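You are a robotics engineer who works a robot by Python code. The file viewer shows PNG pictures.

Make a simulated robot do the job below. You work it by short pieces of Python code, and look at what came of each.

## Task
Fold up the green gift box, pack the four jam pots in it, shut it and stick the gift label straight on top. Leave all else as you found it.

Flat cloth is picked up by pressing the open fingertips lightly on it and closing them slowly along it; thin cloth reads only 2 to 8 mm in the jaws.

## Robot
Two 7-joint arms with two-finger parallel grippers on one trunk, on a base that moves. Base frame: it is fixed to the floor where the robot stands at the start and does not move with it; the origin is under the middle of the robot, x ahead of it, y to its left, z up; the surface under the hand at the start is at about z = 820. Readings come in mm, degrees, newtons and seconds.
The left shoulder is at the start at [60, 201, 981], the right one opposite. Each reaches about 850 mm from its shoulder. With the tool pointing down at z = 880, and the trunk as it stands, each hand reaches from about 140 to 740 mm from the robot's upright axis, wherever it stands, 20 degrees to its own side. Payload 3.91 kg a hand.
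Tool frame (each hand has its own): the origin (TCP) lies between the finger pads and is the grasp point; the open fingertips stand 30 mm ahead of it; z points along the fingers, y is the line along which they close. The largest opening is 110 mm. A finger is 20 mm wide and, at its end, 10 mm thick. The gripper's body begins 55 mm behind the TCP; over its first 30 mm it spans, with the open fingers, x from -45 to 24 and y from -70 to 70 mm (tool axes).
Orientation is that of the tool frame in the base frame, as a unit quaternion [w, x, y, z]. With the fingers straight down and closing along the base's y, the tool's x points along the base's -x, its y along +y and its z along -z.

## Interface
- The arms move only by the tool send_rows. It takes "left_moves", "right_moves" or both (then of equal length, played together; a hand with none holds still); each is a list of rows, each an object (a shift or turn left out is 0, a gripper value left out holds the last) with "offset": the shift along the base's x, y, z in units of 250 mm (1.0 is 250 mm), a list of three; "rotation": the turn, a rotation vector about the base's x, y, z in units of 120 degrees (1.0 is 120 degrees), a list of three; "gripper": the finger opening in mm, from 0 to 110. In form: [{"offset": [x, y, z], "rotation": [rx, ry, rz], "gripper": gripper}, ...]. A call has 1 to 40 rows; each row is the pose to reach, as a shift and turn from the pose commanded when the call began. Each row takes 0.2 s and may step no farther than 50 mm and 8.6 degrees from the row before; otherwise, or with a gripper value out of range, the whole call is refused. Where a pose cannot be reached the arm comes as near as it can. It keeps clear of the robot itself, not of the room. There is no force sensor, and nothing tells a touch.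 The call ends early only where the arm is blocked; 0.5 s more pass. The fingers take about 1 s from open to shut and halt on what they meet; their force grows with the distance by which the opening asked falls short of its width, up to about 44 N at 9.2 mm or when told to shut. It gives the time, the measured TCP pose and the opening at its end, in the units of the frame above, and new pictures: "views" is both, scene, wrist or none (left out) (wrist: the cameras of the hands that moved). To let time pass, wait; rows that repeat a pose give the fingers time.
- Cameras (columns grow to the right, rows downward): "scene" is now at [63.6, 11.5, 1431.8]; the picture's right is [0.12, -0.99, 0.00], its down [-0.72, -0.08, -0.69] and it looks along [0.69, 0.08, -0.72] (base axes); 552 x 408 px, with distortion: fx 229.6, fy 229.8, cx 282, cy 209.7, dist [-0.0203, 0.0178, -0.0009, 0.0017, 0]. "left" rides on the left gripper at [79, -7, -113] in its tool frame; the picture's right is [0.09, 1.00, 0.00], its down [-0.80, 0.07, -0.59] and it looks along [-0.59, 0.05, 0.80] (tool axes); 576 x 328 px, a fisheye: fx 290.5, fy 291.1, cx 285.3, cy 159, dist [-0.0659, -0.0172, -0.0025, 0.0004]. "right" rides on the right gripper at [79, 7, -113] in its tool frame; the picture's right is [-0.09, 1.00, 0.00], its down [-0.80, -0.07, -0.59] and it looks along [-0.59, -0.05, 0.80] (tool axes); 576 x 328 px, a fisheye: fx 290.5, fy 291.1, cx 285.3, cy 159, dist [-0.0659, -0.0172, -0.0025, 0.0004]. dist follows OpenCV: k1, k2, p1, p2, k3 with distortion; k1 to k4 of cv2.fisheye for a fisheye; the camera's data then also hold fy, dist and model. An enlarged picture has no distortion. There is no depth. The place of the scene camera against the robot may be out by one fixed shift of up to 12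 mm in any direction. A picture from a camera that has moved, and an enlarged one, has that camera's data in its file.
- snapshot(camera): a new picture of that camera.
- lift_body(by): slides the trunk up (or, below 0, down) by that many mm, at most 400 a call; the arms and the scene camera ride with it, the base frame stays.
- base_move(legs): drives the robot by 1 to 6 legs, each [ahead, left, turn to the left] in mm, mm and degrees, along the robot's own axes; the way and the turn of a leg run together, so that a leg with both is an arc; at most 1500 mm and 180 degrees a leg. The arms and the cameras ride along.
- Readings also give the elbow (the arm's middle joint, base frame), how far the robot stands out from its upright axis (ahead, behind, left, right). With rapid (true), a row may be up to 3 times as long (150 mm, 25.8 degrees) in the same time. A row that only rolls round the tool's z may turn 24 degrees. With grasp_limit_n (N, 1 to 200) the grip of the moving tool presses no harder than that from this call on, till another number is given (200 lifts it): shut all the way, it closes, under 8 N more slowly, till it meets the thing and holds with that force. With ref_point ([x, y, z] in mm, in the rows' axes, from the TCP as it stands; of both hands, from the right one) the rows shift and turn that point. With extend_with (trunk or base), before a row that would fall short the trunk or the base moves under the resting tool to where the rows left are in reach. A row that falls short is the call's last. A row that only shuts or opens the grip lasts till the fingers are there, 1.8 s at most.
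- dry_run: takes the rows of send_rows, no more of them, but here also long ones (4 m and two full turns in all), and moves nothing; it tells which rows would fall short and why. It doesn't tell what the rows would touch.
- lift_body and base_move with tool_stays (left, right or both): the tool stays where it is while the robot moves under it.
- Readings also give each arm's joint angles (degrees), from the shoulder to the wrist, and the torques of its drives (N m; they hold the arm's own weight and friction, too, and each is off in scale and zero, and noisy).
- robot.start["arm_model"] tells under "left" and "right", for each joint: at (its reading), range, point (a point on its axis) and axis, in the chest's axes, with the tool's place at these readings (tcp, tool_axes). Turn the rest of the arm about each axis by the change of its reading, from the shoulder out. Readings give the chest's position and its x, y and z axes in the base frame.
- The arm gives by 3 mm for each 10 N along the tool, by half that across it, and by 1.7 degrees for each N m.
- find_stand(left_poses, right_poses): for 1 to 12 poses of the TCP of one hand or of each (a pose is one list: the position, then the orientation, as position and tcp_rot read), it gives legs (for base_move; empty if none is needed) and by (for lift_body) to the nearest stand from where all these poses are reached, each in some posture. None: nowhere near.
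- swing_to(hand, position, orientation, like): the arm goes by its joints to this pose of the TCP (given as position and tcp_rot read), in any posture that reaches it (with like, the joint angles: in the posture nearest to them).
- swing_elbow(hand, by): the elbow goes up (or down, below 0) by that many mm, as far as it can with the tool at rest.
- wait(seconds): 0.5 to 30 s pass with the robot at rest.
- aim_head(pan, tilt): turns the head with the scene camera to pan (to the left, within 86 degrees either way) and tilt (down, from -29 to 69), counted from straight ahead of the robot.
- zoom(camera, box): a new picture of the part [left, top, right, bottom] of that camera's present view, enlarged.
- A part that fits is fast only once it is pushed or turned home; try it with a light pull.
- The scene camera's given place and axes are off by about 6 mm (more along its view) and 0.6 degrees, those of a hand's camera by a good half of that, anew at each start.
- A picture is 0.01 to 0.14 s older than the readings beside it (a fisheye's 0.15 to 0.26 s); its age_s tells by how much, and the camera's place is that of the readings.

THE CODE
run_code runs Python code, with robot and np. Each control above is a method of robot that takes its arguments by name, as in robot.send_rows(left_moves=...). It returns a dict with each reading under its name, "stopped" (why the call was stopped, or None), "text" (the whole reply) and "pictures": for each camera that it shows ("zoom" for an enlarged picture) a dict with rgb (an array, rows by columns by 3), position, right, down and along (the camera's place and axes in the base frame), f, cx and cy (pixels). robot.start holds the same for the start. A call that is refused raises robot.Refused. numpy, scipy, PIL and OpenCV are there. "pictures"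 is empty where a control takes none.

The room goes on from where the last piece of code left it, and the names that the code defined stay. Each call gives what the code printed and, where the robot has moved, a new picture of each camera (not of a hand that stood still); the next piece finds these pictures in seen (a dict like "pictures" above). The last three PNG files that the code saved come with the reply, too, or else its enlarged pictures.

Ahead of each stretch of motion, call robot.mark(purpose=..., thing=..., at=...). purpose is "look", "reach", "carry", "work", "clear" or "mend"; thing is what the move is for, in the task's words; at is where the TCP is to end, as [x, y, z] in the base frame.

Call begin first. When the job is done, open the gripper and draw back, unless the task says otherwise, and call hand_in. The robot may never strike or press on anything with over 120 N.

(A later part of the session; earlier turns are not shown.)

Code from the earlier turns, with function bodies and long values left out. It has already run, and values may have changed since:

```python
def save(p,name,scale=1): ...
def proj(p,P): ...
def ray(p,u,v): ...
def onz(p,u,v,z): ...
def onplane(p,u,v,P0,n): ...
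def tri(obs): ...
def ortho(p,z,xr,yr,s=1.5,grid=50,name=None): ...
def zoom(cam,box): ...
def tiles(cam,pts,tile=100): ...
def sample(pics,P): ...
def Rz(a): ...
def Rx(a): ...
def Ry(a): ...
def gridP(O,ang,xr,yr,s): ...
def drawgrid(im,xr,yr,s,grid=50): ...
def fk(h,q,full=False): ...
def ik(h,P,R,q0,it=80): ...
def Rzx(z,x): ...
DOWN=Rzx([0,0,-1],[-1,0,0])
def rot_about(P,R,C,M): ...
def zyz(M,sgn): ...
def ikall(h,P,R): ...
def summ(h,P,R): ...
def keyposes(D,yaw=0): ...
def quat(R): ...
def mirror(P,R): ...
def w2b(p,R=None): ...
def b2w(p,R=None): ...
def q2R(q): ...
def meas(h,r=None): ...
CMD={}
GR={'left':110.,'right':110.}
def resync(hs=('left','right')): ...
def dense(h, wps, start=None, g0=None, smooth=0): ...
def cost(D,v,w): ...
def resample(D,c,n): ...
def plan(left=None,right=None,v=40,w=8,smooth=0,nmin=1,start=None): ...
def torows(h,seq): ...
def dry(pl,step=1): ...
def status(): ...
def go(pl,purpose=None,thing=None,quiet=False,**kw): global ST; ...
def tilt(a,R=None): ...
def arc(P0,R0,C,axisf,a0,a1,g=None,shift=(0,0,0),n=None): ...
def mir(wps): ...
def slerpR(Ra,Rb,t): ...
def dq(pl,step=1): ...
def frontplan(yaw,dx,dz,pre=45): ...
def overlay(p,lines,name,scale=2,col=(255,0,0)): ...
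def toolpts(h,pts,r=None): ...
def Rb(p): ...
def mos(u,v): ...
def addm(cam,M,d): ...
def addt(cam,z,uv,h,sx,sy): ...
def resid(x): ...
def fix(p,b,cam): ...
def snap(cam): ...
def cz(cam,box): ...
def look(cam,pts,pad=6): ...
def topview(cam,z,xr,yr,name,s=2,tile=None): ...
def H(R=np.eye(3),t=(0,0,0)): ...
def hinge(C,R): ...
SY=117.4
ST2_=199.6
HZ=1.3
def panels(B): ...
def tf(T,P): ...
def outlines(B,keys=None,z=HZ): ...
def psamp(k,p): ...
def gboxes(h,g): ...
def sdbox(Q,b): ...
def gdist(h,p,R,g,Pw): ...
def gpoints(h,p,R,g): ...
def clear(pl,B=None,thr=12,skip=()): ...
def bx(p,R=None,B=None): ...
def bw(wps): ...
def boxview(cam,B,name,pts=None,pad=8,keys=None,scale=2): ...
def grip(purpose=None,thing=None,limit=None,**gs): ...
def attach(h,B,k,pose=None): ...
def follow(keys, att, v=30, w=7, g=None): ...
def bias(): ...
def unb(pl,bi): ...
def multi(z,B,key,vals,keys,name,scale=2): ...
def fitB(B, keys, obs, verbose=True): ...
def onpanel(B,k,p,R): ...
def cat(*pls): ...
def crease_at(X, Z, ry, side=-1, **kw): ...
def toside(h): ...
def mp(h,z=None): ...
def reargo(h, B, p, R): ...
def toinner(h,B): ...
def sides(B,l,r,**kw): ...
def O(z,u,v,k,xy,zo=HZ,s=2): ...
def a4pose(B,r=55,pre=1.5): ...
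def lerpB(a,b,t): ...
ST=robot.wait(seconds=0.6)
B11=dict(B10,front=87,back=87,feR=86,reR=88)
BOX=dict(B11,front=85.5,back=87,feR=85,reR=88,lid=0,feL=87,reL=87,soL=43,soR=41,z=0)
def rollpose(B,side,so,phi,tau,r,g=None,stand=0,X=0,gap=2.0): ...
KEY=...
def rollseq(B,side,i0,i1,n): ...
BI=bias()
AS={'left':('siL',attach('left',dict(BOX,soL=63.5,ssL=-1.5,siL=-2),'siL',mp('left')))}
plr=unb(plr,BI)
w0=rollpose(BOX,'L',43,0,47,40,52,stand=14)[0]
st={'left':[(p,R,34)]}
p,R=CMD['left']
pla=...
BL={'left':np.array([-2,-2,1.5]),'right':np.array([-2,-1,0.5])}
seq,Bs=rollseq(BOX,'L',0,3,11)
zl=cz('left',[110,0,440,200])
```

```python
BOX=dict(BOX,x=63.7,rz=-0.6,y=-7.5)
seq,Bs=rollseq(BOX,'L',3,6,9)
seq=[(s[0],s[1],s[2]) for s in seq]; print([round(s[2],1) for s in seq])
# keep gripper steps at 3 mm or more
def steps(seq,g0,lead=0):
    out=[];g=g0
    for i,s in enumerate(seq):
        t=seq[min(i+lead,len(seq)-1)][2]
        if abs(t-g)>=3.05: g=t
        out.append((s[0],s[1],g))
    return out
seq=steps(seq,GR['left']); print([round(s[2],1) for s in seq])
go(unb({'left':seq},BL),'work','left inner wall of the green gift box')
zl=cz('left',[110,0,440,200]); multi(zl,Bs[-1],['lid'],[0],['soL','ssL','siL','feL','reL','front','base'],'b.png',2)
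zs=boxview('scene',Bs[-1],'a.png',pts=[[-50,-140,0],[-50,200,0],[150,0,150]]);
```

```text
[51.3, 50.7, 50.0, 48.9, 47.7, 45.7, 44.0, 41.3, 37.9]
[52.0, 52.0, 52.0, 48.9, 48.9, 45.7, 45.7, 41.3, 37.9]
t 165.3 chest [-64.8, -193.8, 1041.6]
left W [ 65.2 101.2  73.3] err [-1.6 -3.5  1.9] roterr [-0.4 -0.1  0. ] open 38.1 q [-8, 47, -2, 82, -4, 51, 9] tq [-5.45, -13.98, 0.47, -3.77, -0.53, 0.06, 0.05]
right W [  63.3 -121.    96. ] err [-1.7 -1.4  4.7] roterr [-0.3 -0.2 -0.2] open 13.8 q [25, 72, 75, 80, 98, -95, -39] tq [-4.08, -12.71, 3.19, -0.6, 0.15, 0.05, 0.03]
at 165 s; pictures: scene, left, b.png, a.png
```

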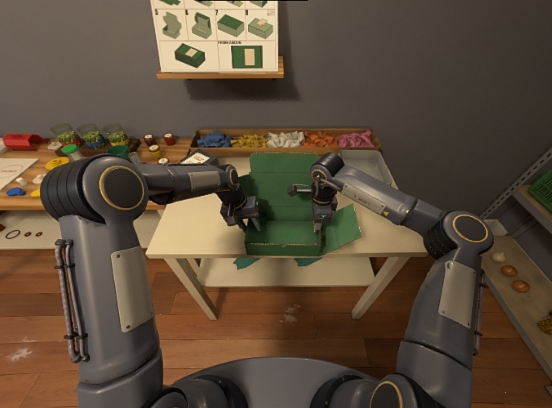

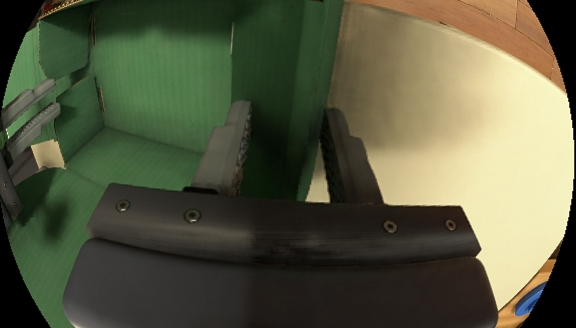

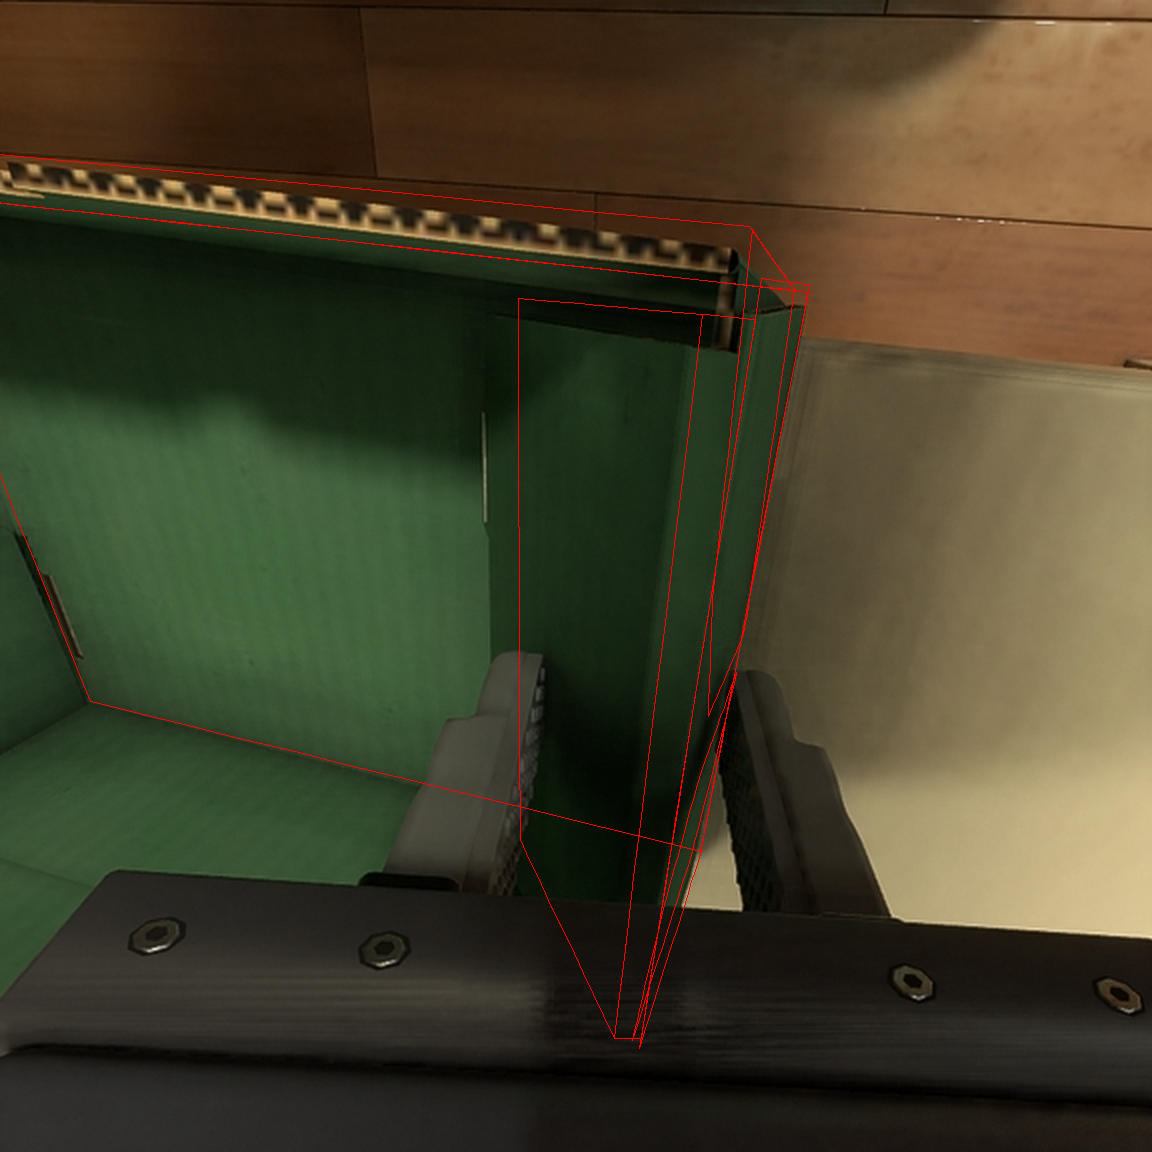

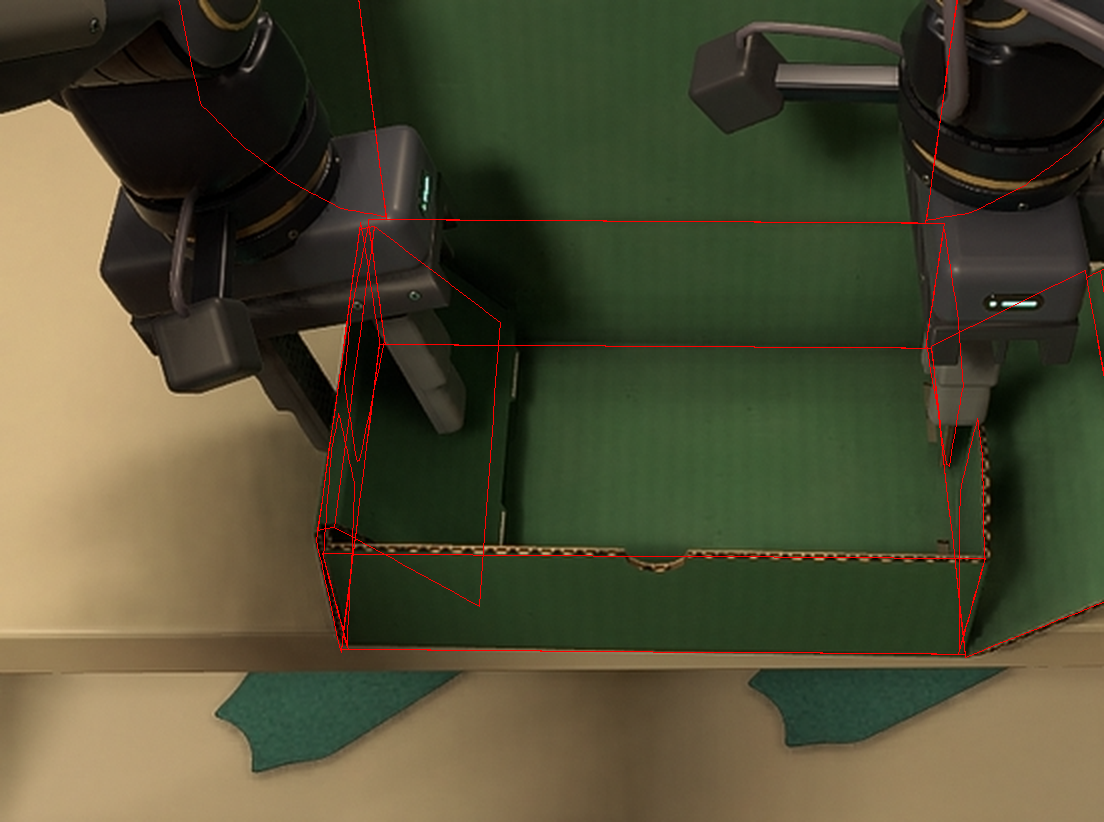

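```python
seq,Bs=rollseq(BOX,'L',6,8,7)
seq=steps(seq,GR['left'],lead=1); print([round(s[2],1) for s in seq])
e=seq[-1]; fin=bx([0,114.2,56],DOWN)
seq+=[(fin[0],fin[1],12)]
BL['left']=np.array([-2,-2.5,1.])
go(unb({'left':seq},BL),'work','left inner wall of the green gift box',grasp_limit_n=20)
grip(left=0)
B12=dict(BOX,soL=90,ssL=90,siL=90,feL=90,reL=90)
zl=cz('left',[110,0,440,200]); multi(zl,B12,['lid'],[0],['soL','ssL','siL','front','base'],'b.png',2)
zs=look('scene',[[-30,60,0],[-30,150,0],[150,60,100],[150,150,100]]); save(zs,'a.png',2)
print(ST['text'])
```

```text
[31.3, 27.3, 24.0, 24.0, 18.9, 18.9, 18.9]
t 167.3 chest [-65.5, -194.0, 1042.8]
left W [ 64.5 100.6  61.6] err [-2.3 -8.6  6.6] roterr [-1.2 -0.4 -0.2] open 20.2 q [-19, 51, -10, 80, -13, 53, 19] tq [0.51, -9.71, -3.1, -2.01, -2.42, 0.25, 0.16]
right W [  64.3 -120.    96.6] err [-0.7 -0.5  5.3] roterr [-0.2 -0.3 -0.2] open 14.2 q [25, 72, 75, 80, 98, -95, -39] tq [-4.43, -11.64, 2.8, -1.2, 0.21, -0.11, -0.06]
t 167.6 chest [-65.6, -194.0, 1042.7]
left W [ 64.6 100.7  61.6] err [-2.3 -8.5  6.6] roterr [-1.2 -0.4 -0.1] open 20.1 q [-19, 51, -10, 80, -13, 53, 19] tq [0.61, -9.62, -3.13, -1.98, -2.43, 0.3, 0.12]
right W [  64.3 -120.1   96.6] err [-0.7 -0.6  5.3] roterr [-0.2 -0.2 -0.2] open 14.2 q [25, 72, 75, 80, 98, -95, -39] tq [-4.55, -12.32, 3.01, -0.9, 0.19, -0.02, -0.02]
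time_s: 167.6
left_position: [459.9, -15.1, 881.6]
left_tcp_rot: [0.004, -0.067, 0.998, -0.01]
left_opening: 20.1
left_joint angles: [-18.8, 50.9, -10.3, 80.4, -13.1, 53.4, 19.4]
left_joint torques: [0.61, -9.62, -3.13, -1.98, -2.43, 0.3, 0.12]
left_elbow: [208.4, 46.0, 1270.8]
right_position: [491.7, -233.6, 916.6]
right_tcp_rot: [0.002, 0.651, 0.759, 0.0]
right_opening: 14.2
right_joint angles: [24.8, 71.6, 74.9, 80.2, 98.1, -94.8, -39.0]
right_joint torques: [-4.55, -12.32, 3.01, -0.9, 0.19, -0.02, -0.02]
right_elbow: [332.9, -501.7, 1092.3]
left joints allow a turn about the tool's z of: [220.0, -200.0]
trunk travel left (down, up): [-485.0, 105.0]
robot x, y, heading: [-67.4, -194.0, 8.2]
stands out: [602.0, 287.0, 290.0, 435.0]
chest position: [-65.6, -194.0, 1042.7]
chest axes: [[0.9894, 0.1449, -0.0009], [-0.1449, 0.9894, 0.0011], [0.0011, -0.0009, 1.0]]
head pan, tilt: [0.0, 48.0]
at 168 s; pictures: scene, left, b.png, a.png
```

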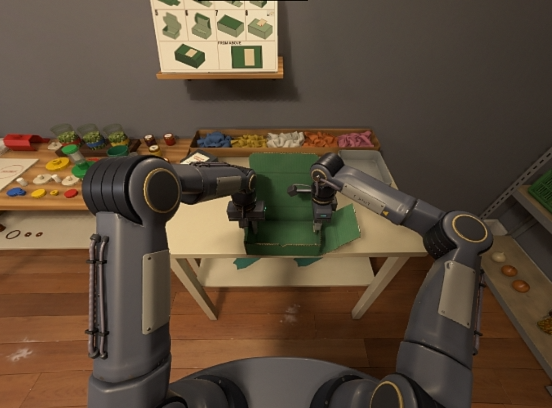

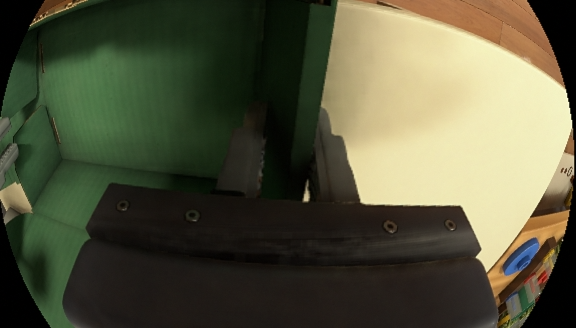

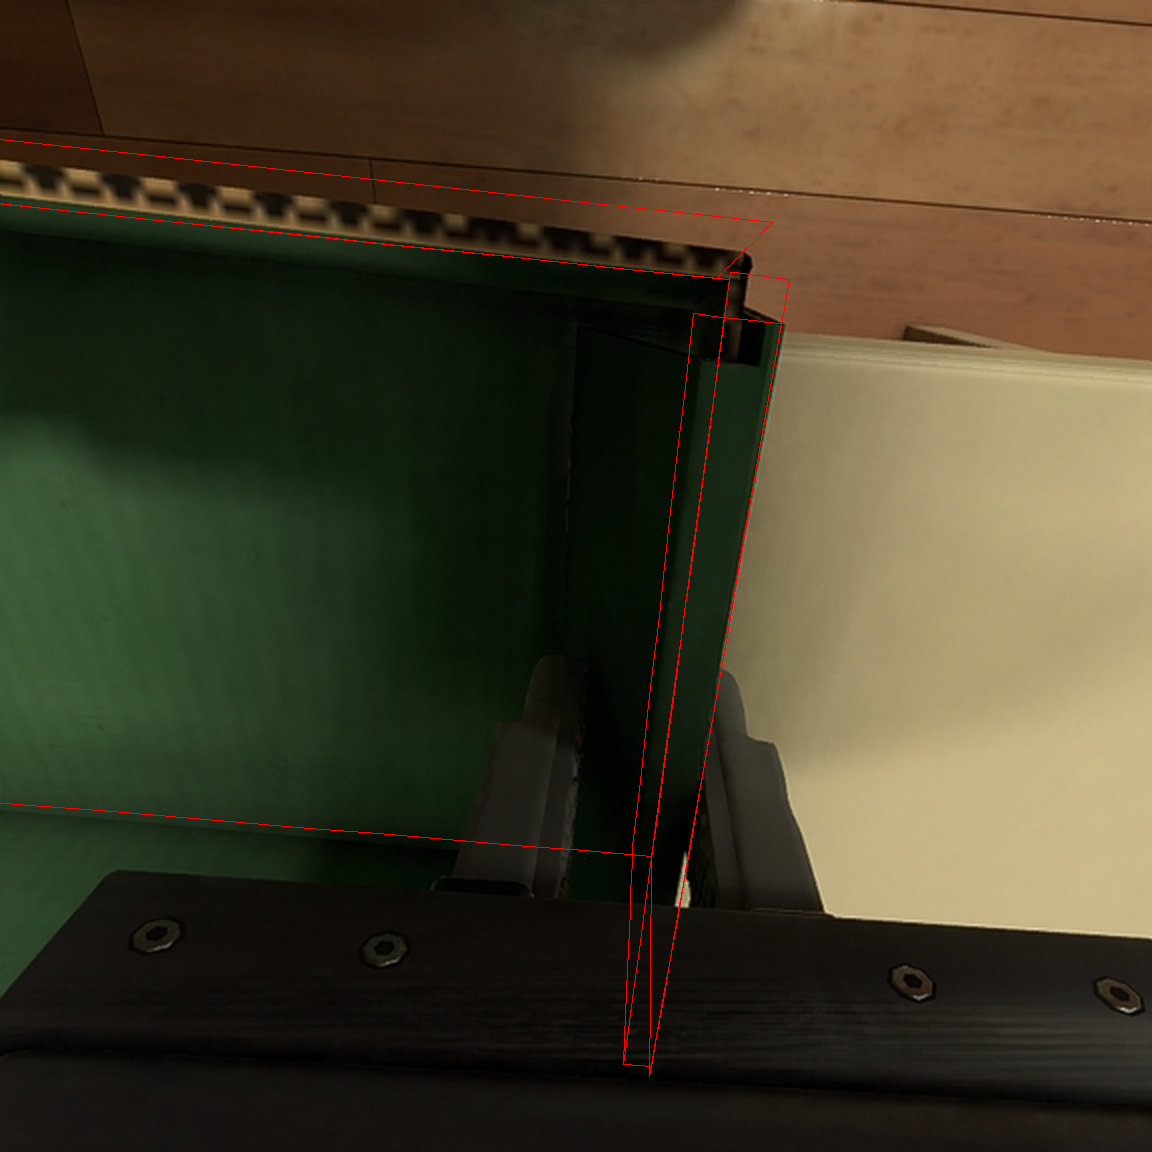

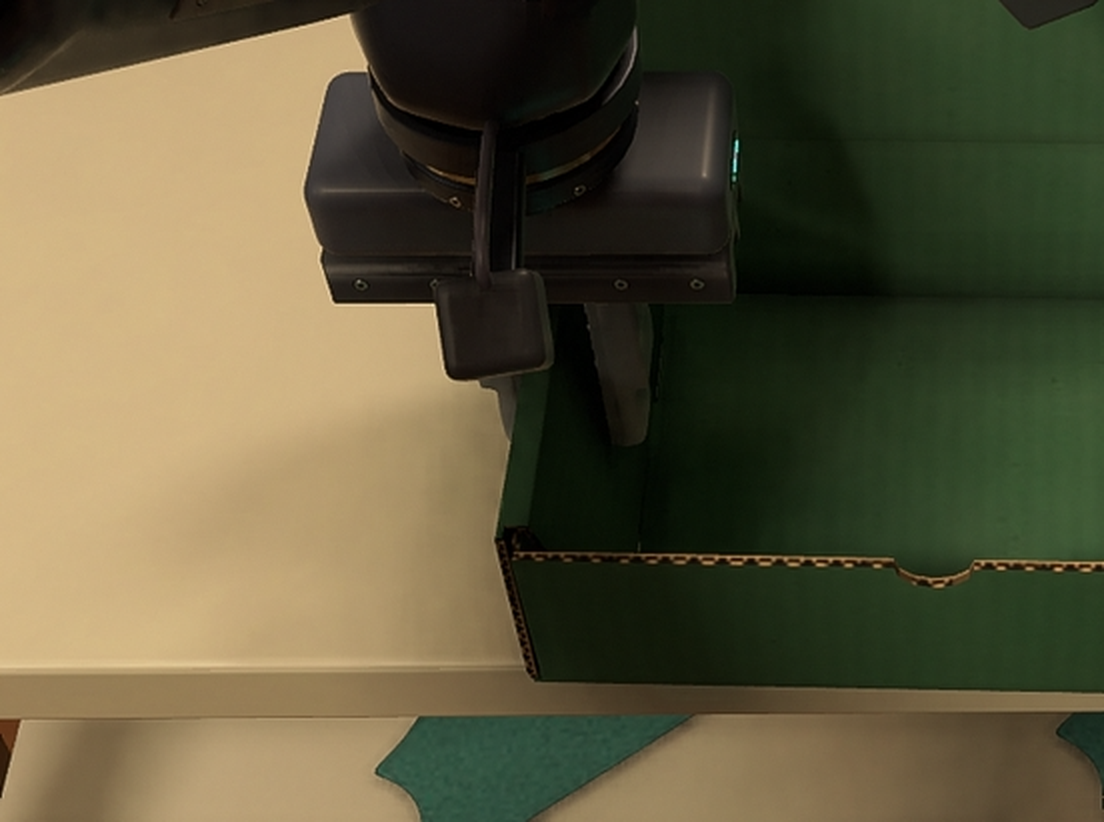

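```python
def bright(p,gam=0.5):
    q=dict(p); q['rgb']=(255*(p['rgb']/255.)**gam).astype(np.uint8); return q
z1=bright(cz('left',[240,10,340,110])); save(z1,'a.png',2)
z2=bright(look('scene',[[0,70,0],[0,110,0],[130,70,0],[130,110,0]],3)); save(z2,'b.png',2)
```

```text
at 168 s; pictures: a.png, b.png
```

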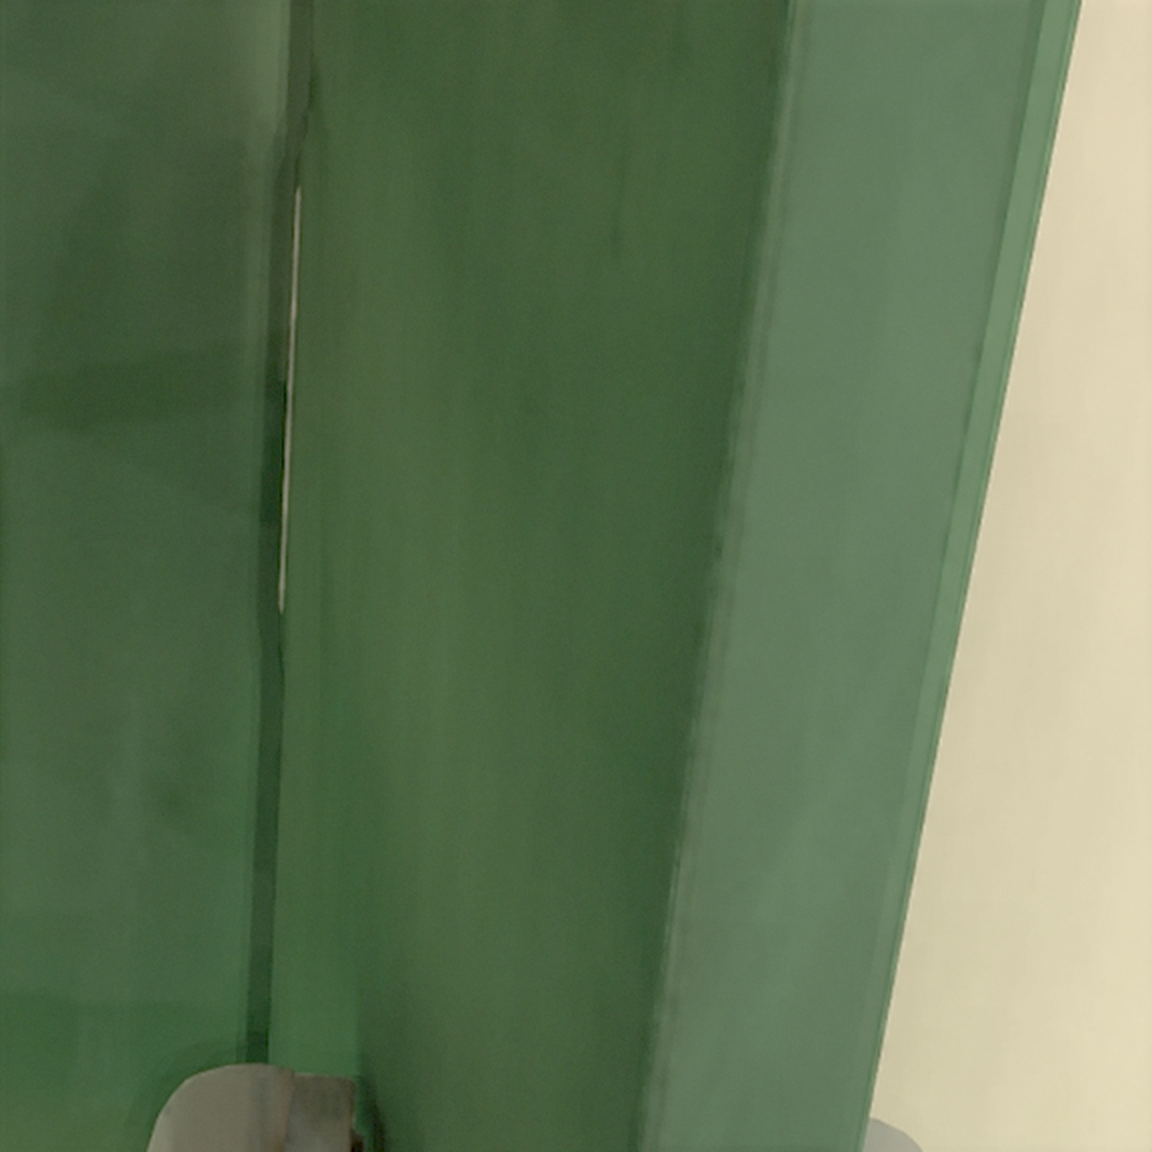

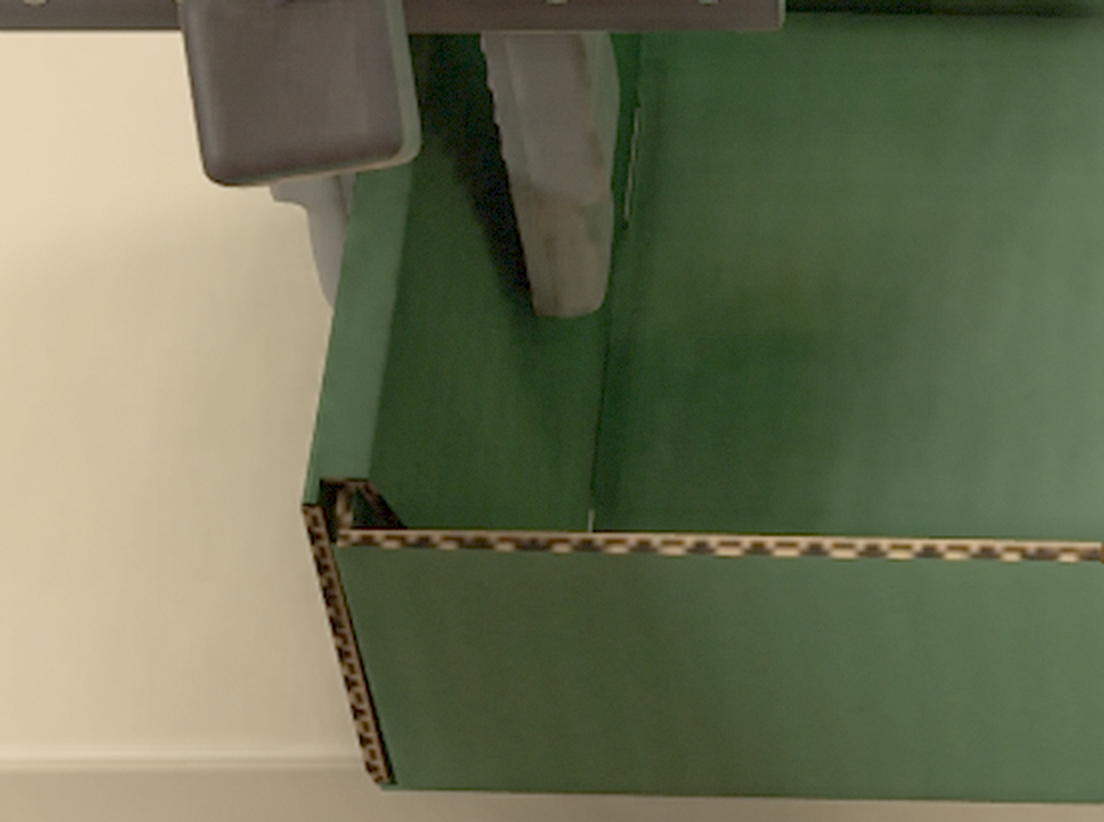

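```python
p,R=CMD['left']
seq=[(p+np.array([0,-1.0*t,8*t]),Rx(-3*t)@R,0) for t in (.33,.66,1,1,1)]
go({'left':seq},'work','left inner wall of the green gift box')
z1=bright(cz('left',[200,0,380,180])); save(z1,'a.png',2)
z2=bright(look('scene',[[0,70,0],[0,130,0],[130,70,0],[130,130,0]],3)); save(z2,'b.png',2)
```

```text
t 168.8 chest [-64.3, -192.7, 1041.2]
left W [ 64.  104.3  64.4] err [-2.9 -3.9  1.4] roterr [ 0.1 -0.  -0.1] open 16.7 q [-17, 50, -9, 81, -12, 53, 18] tq [-6.18, -16.18, 0.08, -4.71, -0.54, 0.08, 0.23]
right W [  63.3 -120.3   96.2] err [-1.7 -0.7  4.9] roterr [-0.3 -0.2 -0.2] open 14.3 q [25, 72, 75, 80, 98, -95, -39] tq [-4.28, -12.62, 3.55, -0.55, -0.02, 0.15, -0.04]
at 169 s; pictures: scene, left, a.png, b.png
```

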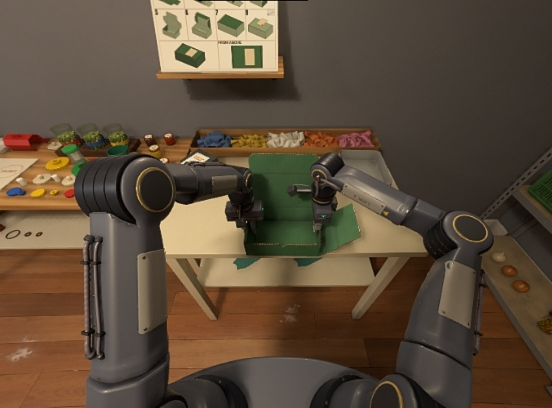

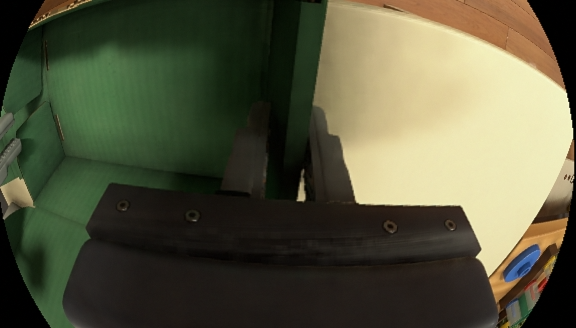

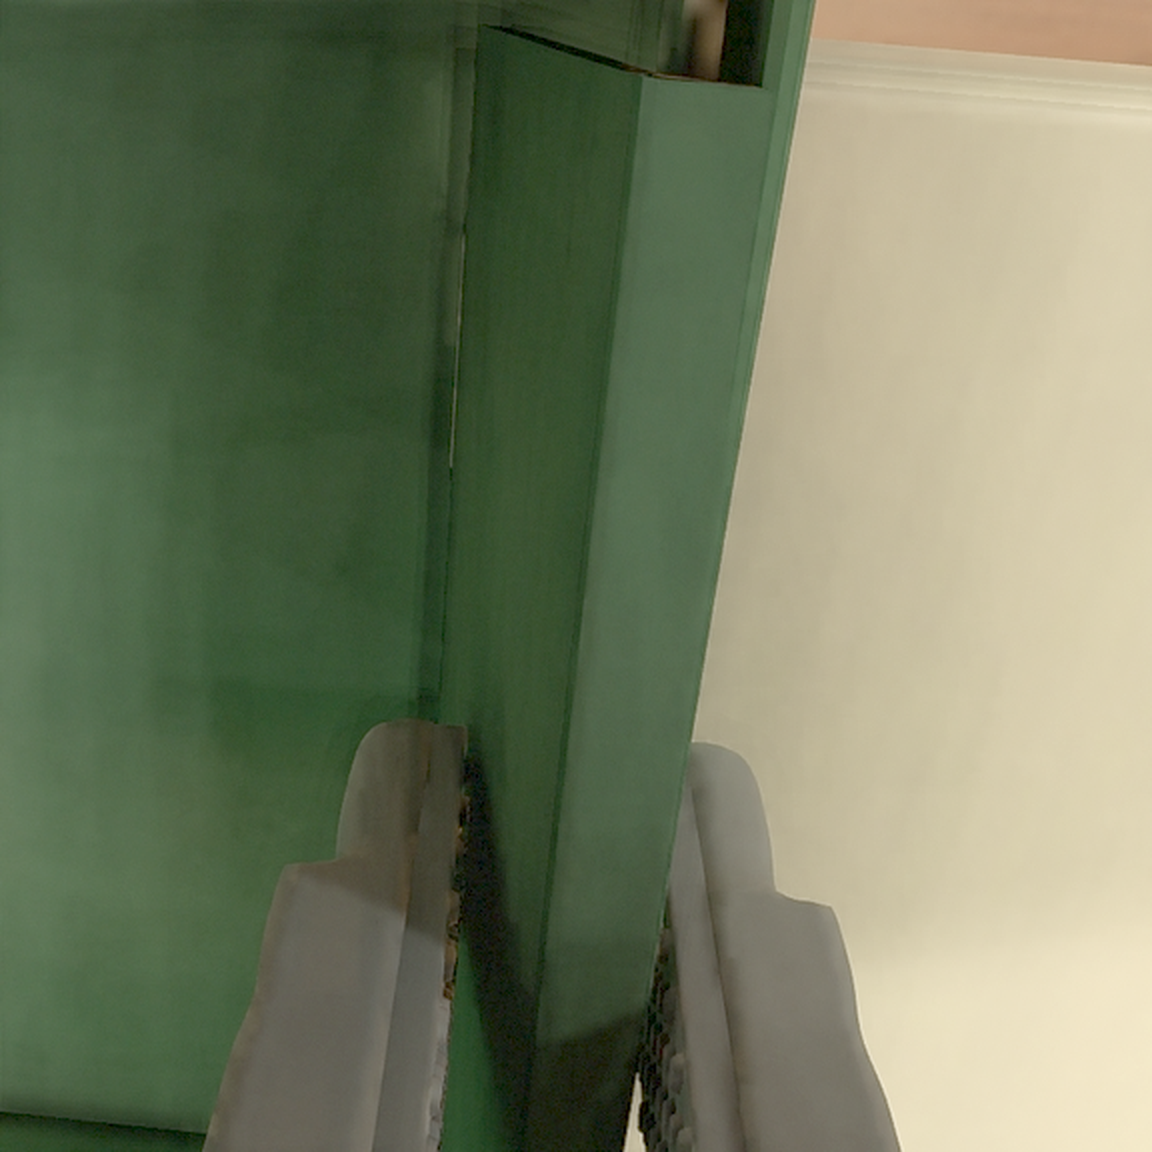

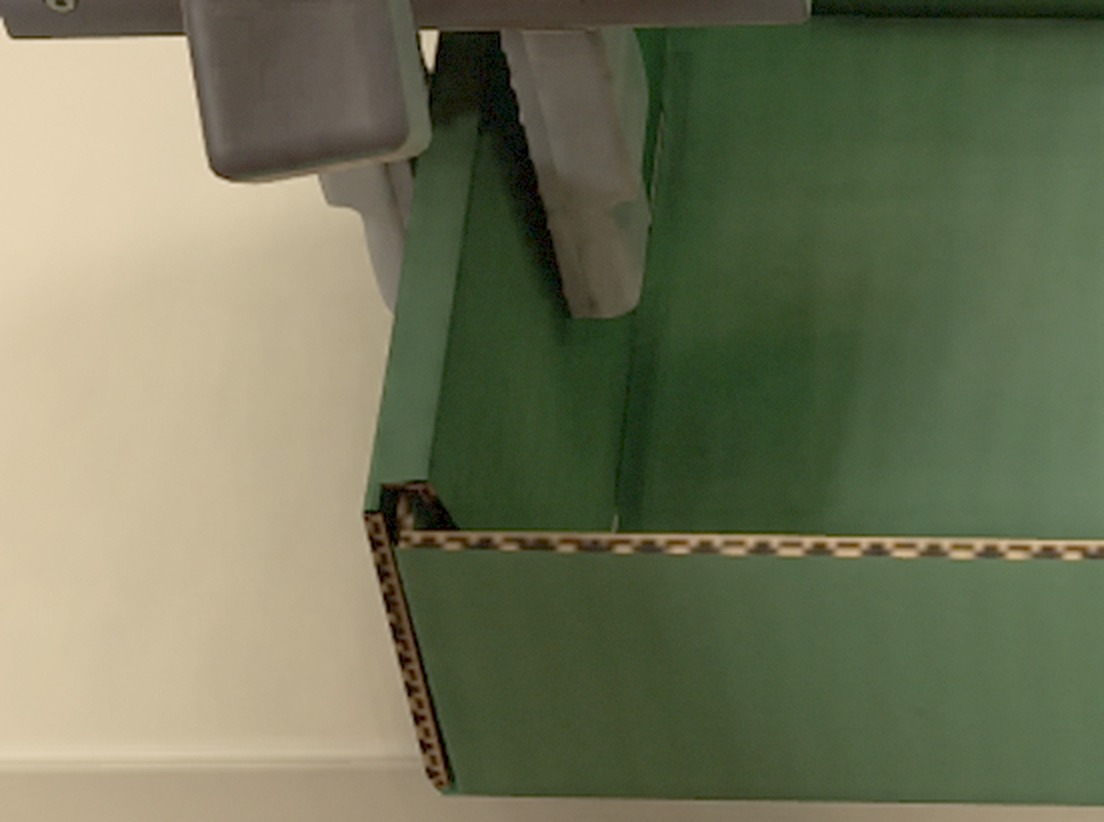

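```python
fin=bx([1,114.2-4.5,58],DOWN); c=-BL['left']
go({'left':[(CMD['left'][0]+[0,-2,0],CMD['left'][1],22),(fin[0]+c+[0,-1.5,2],fin[1],22),(fin[0]+c+[0,-1.5,0],fin[1],22)]},'mend','left inner wall of the green gift box')
z1=bright(cz('left',[200,0,380,180])); save(z1,'a.png',1)
fin=bx([1,114.2,59],DOWN); p=CMD['left'][0]
go({'left':[(p,fin[1],18),(p+(fin[0]+c-p)*.3,fin[1],14),(p+(fin[0]+c-p)*.65,fin[1],8),(fin[0]+c,fin[1],0),(fin[0]+c,fin[1],0),(fin[0]+c,fin[1],0)]},'work','left inner wall of the green gift box',grasp_limit_n=20)
z1=bright(cz('left',[200,0,380,180])); save(z1,'b.png',2)
z2=bright(look('scene',[[0,70,0],[0,130,0],[130,70,0],[130,130,0]],3)); save(z2,'c.png',2)
```

```text
t 170.0 chest [-64.6, -192.6, 1041.3]
left W [ 65.9 100.5  60.2] err [-2.  -2.7  3.2] roterr [ 0.2 -0.4 -0.1] open 21.0 q [-20, 52, -11, 80, -14, 54, 21] tq [-7.2, -13.91, 1.48, -4.4, 0.38, -0.19, 0.09]
right W [  63.1 -120.5   96.1] err [-1.9 -0.9  4.8] roterr [-0.3 -0.2 -0.2] open 14.3 q [25, 72, 75, 80, 98, -95, -39] tq [-4.94, -12.76, 3.5, -0.97, 0.16, 0.18, -0.07]
t 172.2 chest [-64.6, -192.7, 1041.3]
left W [ 65.8 105.4  60.8] err [-2.1 -3.8  2.8] roterr [-0.6 -0.2 -0.1] open 10.4 q [-19, 51, -11, 80, -14, 54, 20] tq [-7.37, -13.33, 0.61, -3.74, -0.18, 0.02, 0.29]
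right W [  63.1 -120.6   96. ] err [-1.9 -1.   4.7] roterr [-0.3 -0.1  0. ] open 14.3 q [25, 72, 75, 80, 98, -95, -39] tq [-4.99, -12.42, 3.68, -0.82, 0.11, 0.31, 0.0]
at 172 s; pictures: scene, left, a.png, b.png, c.png
```

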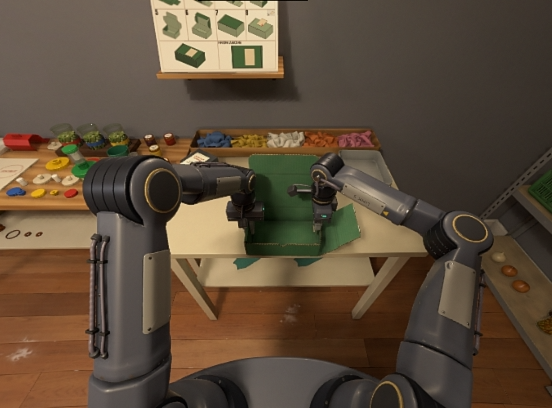

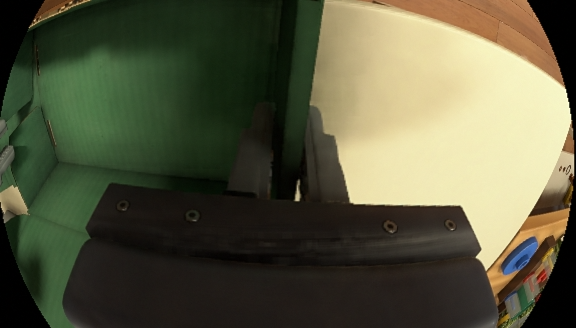

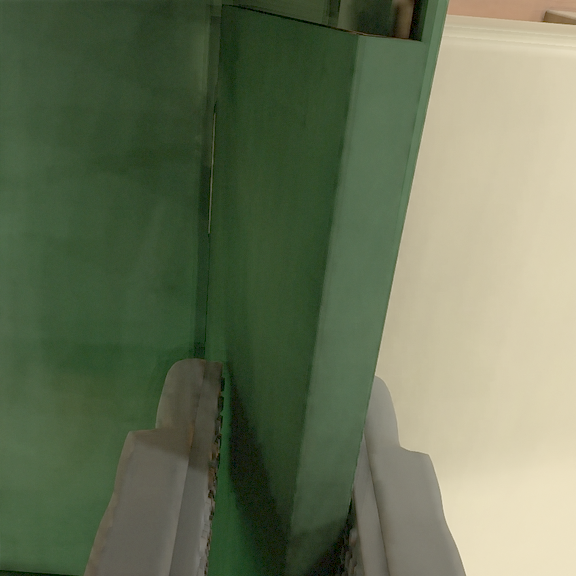

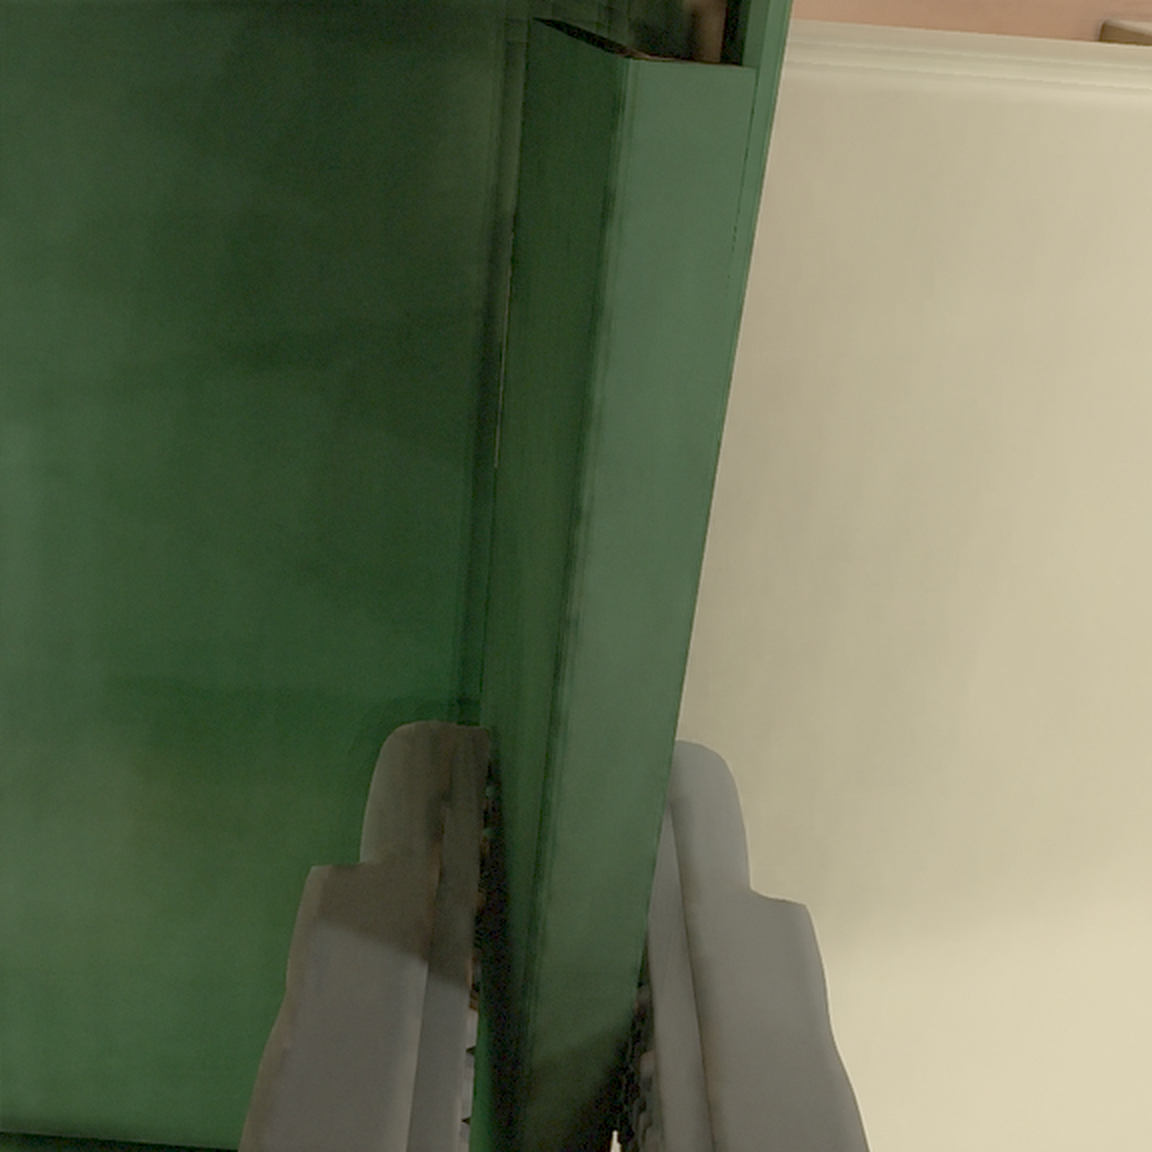

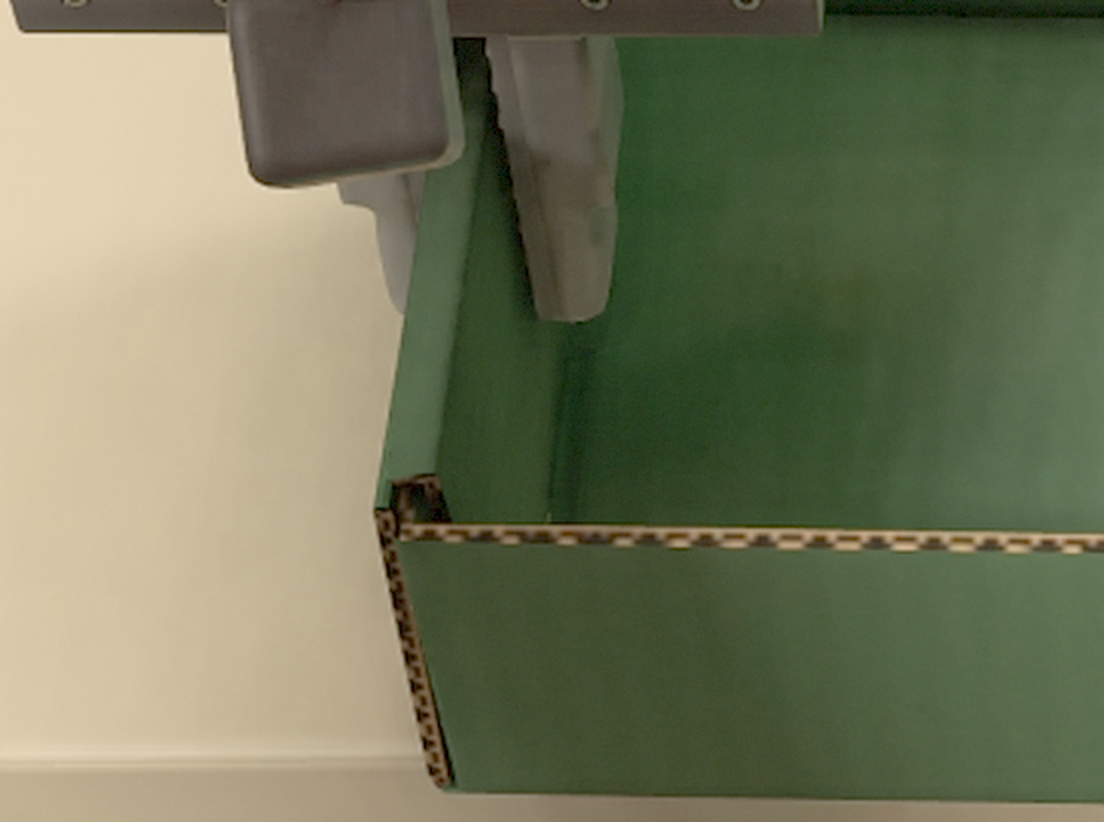

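```python
print(ST['text'][:200], [k for k in ST.keys()])
p,R=CMD['left']
go({'left':[(p+[0,.3,2],R,0),(p+[0,.6,2.5],R,0),(p+[0,.6,2.5],R,0),(p+[0,.6,2.5],R,0)]},'work','left inner wall of the green gift box',grasp_limit_n=40)
print([k for k in ST.keys() if k not in robot.start])
z1=bright(cz('left',[250,10,340,110])); save(z1,'b.png',2)
```

```text
time_s: 172.2
left_position: [460.4, -10.2, 880.8]
left_tcp_rot: [0.002, -0.067, 0.998, -0.005]
left_opening: 10.4
left_joint angles: [-18.8, 51.1, -10.8, 80.3, -13.5, 53.7, 19.5]
left_joint torques:  ['stopped', 'text', 'time_s', 'left_position', 'left_tcp_rot', 'left_opening', 'left_joint angles', 'left_joint torques', 'left_elbow', 'right_position', 'right_tcp_rot', 'right_opening', 'right_joint angles', 'right_joint torques', 'right_elbow', "left joints allow a turn about the tool's z of", 'trunk travel left (down, up)', 'robot x, y, heading', 'stands out', 'chest position', 'chest axes', 'head pan, tilt', 'pictures']
t 173.8 chest [-64.2, -192.8, 1041.2]
left W [ 66.  106.9  62.6] err [-1.9 -2.9  2.1] roterr [ 0.3 -0.3 -0.1] open 8.3 q [-19, 51, -11, 80, -14, 54, 20] tq [-6.6, -16.46, 0.27, -4.79, -0.3, 0.07, 0.12]
right W [  64.1 -120.7   95.3] err [-0.9 -1.1  4. ] roterr [-0.3 -0.1 -0.2] open 14.3 q [25, 72, 75, 80, 98, -95, -39] tq [-5.03, -12.39, 3.63, -0.8, 0.14, 0.26, -0.01]
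["left joints allow a turn about the tool's z of"]
at 174 s; pictures: scene, b.png
```

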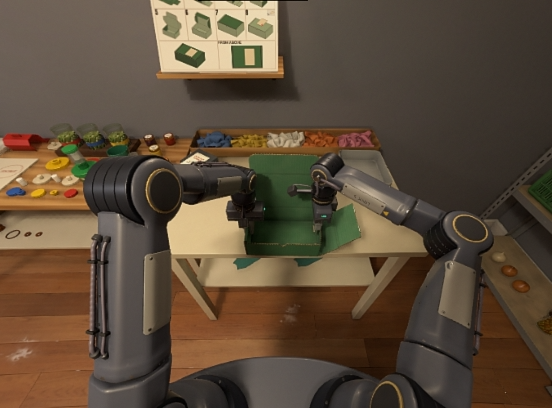

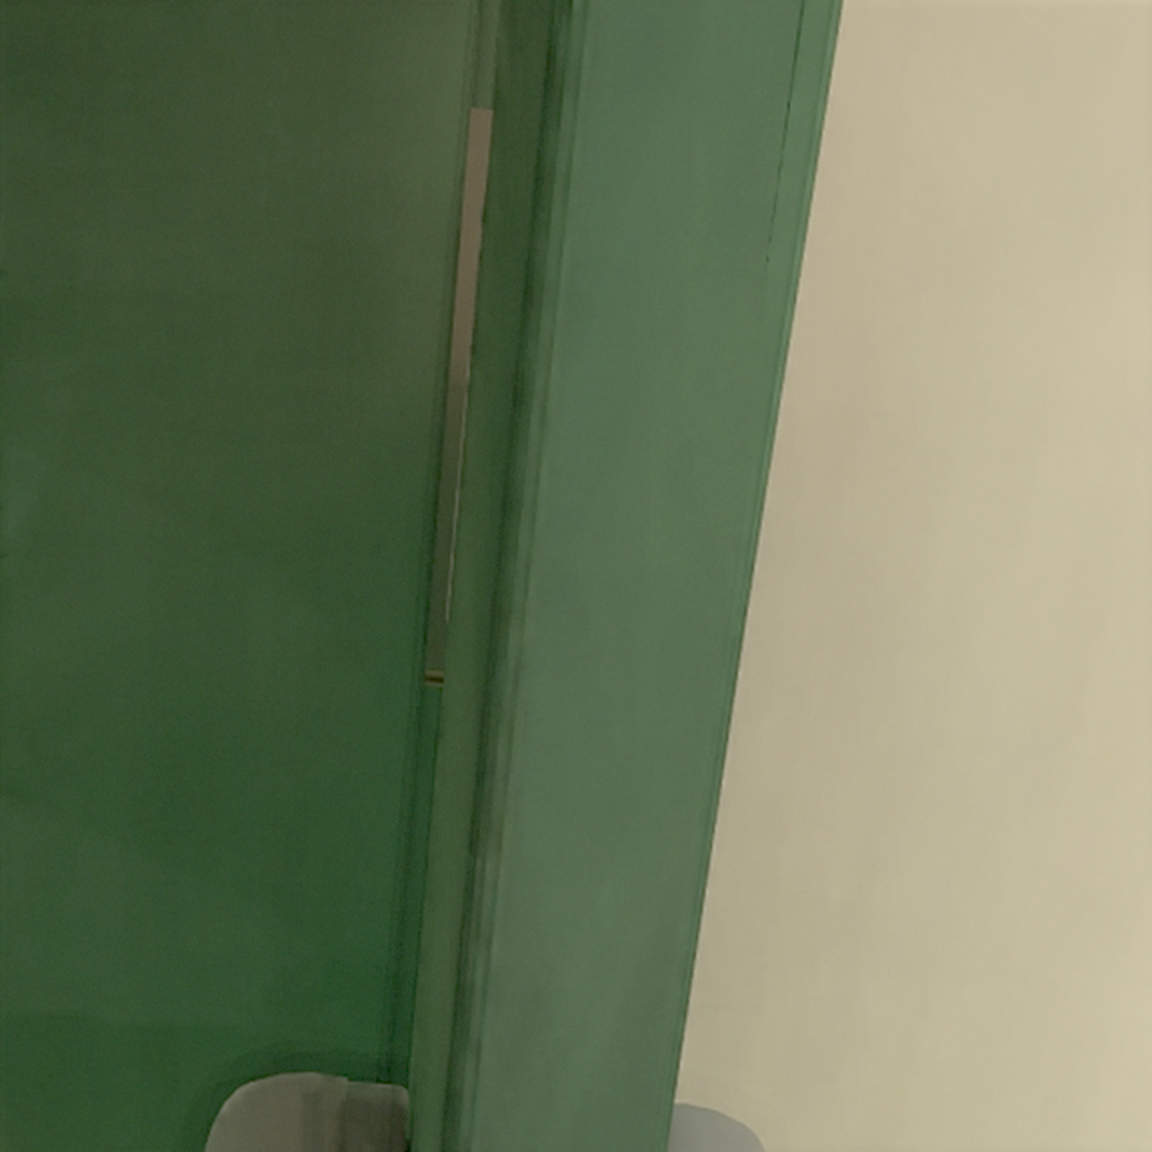

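```python
p,R=CMD['left']
go({'left':[(p+[0,0,-2],R,0),(p+[0,0,-4.5],R,0),(p+[0,0,-4.5],R,0)]},'work','left inner wall of the green gift box'); print(ST['text'][-300:])
p,R=CMD['left']
go({'left':[(p+[0,0,3],R,0),(p+[0,0,3],R,14),(p+[0,-1.5,3],R,20),(p+[0,-1.5,3],R,20)]},'clear','left inner wall of the green gift box')
z1=bright(cz('left',[230,0,350,120])); save(z1,'b.png',2)
z2=bright(look('scene',[[0,70,0],[0,130,0],[130,70,0],[130,130,0]],3)); save(z2,'c.png',2)
```

```text
t 174.5 chest [-64.6, -192.9, 1041.4]
left W [ 64.9 107.4  60.1] err [-3.  -2.4  4.1] roterr [-0.  -0.2  0.2] open 8.3 q [-19, 51, -11, 80, -14, 54, 20] tq [-5.01, -12.32, 0.28, -3.75, -0.29, -0.05, 0.07]
right W [  64.1 -120.4   95.3] err [-0.9 -0.8  4. ] roterr [-0.3 -0.2  0. ] open 14.3 q [25, 72, 75, 80, 98, -95, -39] tq [-4.75, -12.46, 3.52, -1.05, 0.22, 0.01, -0.06]
0.0, -200.0]
trunk travel left (down, up): [-485.0, 105.0]
robot x, y, heading: [-67.3, -193.9, 8.2]
stands out: [602.0, 287.0, 291.0, 434.0]
chest position: [-64.6, -192.9, 1041.4]
chest axes: [[0.9894, 0.1451, -0.0017], [-0.1451, 0.9894, 0.0004], [0.0018, -0.0001, 1.0]]
head pan, tilt: [0.0, 48.0]
t 175.9 chest [-64.3, -192.7, 1041.2]
left W [ 66.  106.9  60. ] err [-1.9 -1.4  1. ] roterr [ 0.1 -0.1 -0.2] open 20.1 q [-19, 51, -11, 80, -14, 54, 20] tq [-6.59, -15.24, 1.02, -5.36, 0.02, 0.03, 0.01]
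right W [  64.1 -120.4   95.3] err [-0.9 -0.8  4. ] roterr [-0.3 -0.1  0. ] open 14.3 q [25, 72, 75, 80, 98, -95, -39] tq [-4.91, -12.96, 3.4, -0.75, 0.13, 0.16, 0.0]
at 176 s; pictures: scene, left, b.png, c.png
```

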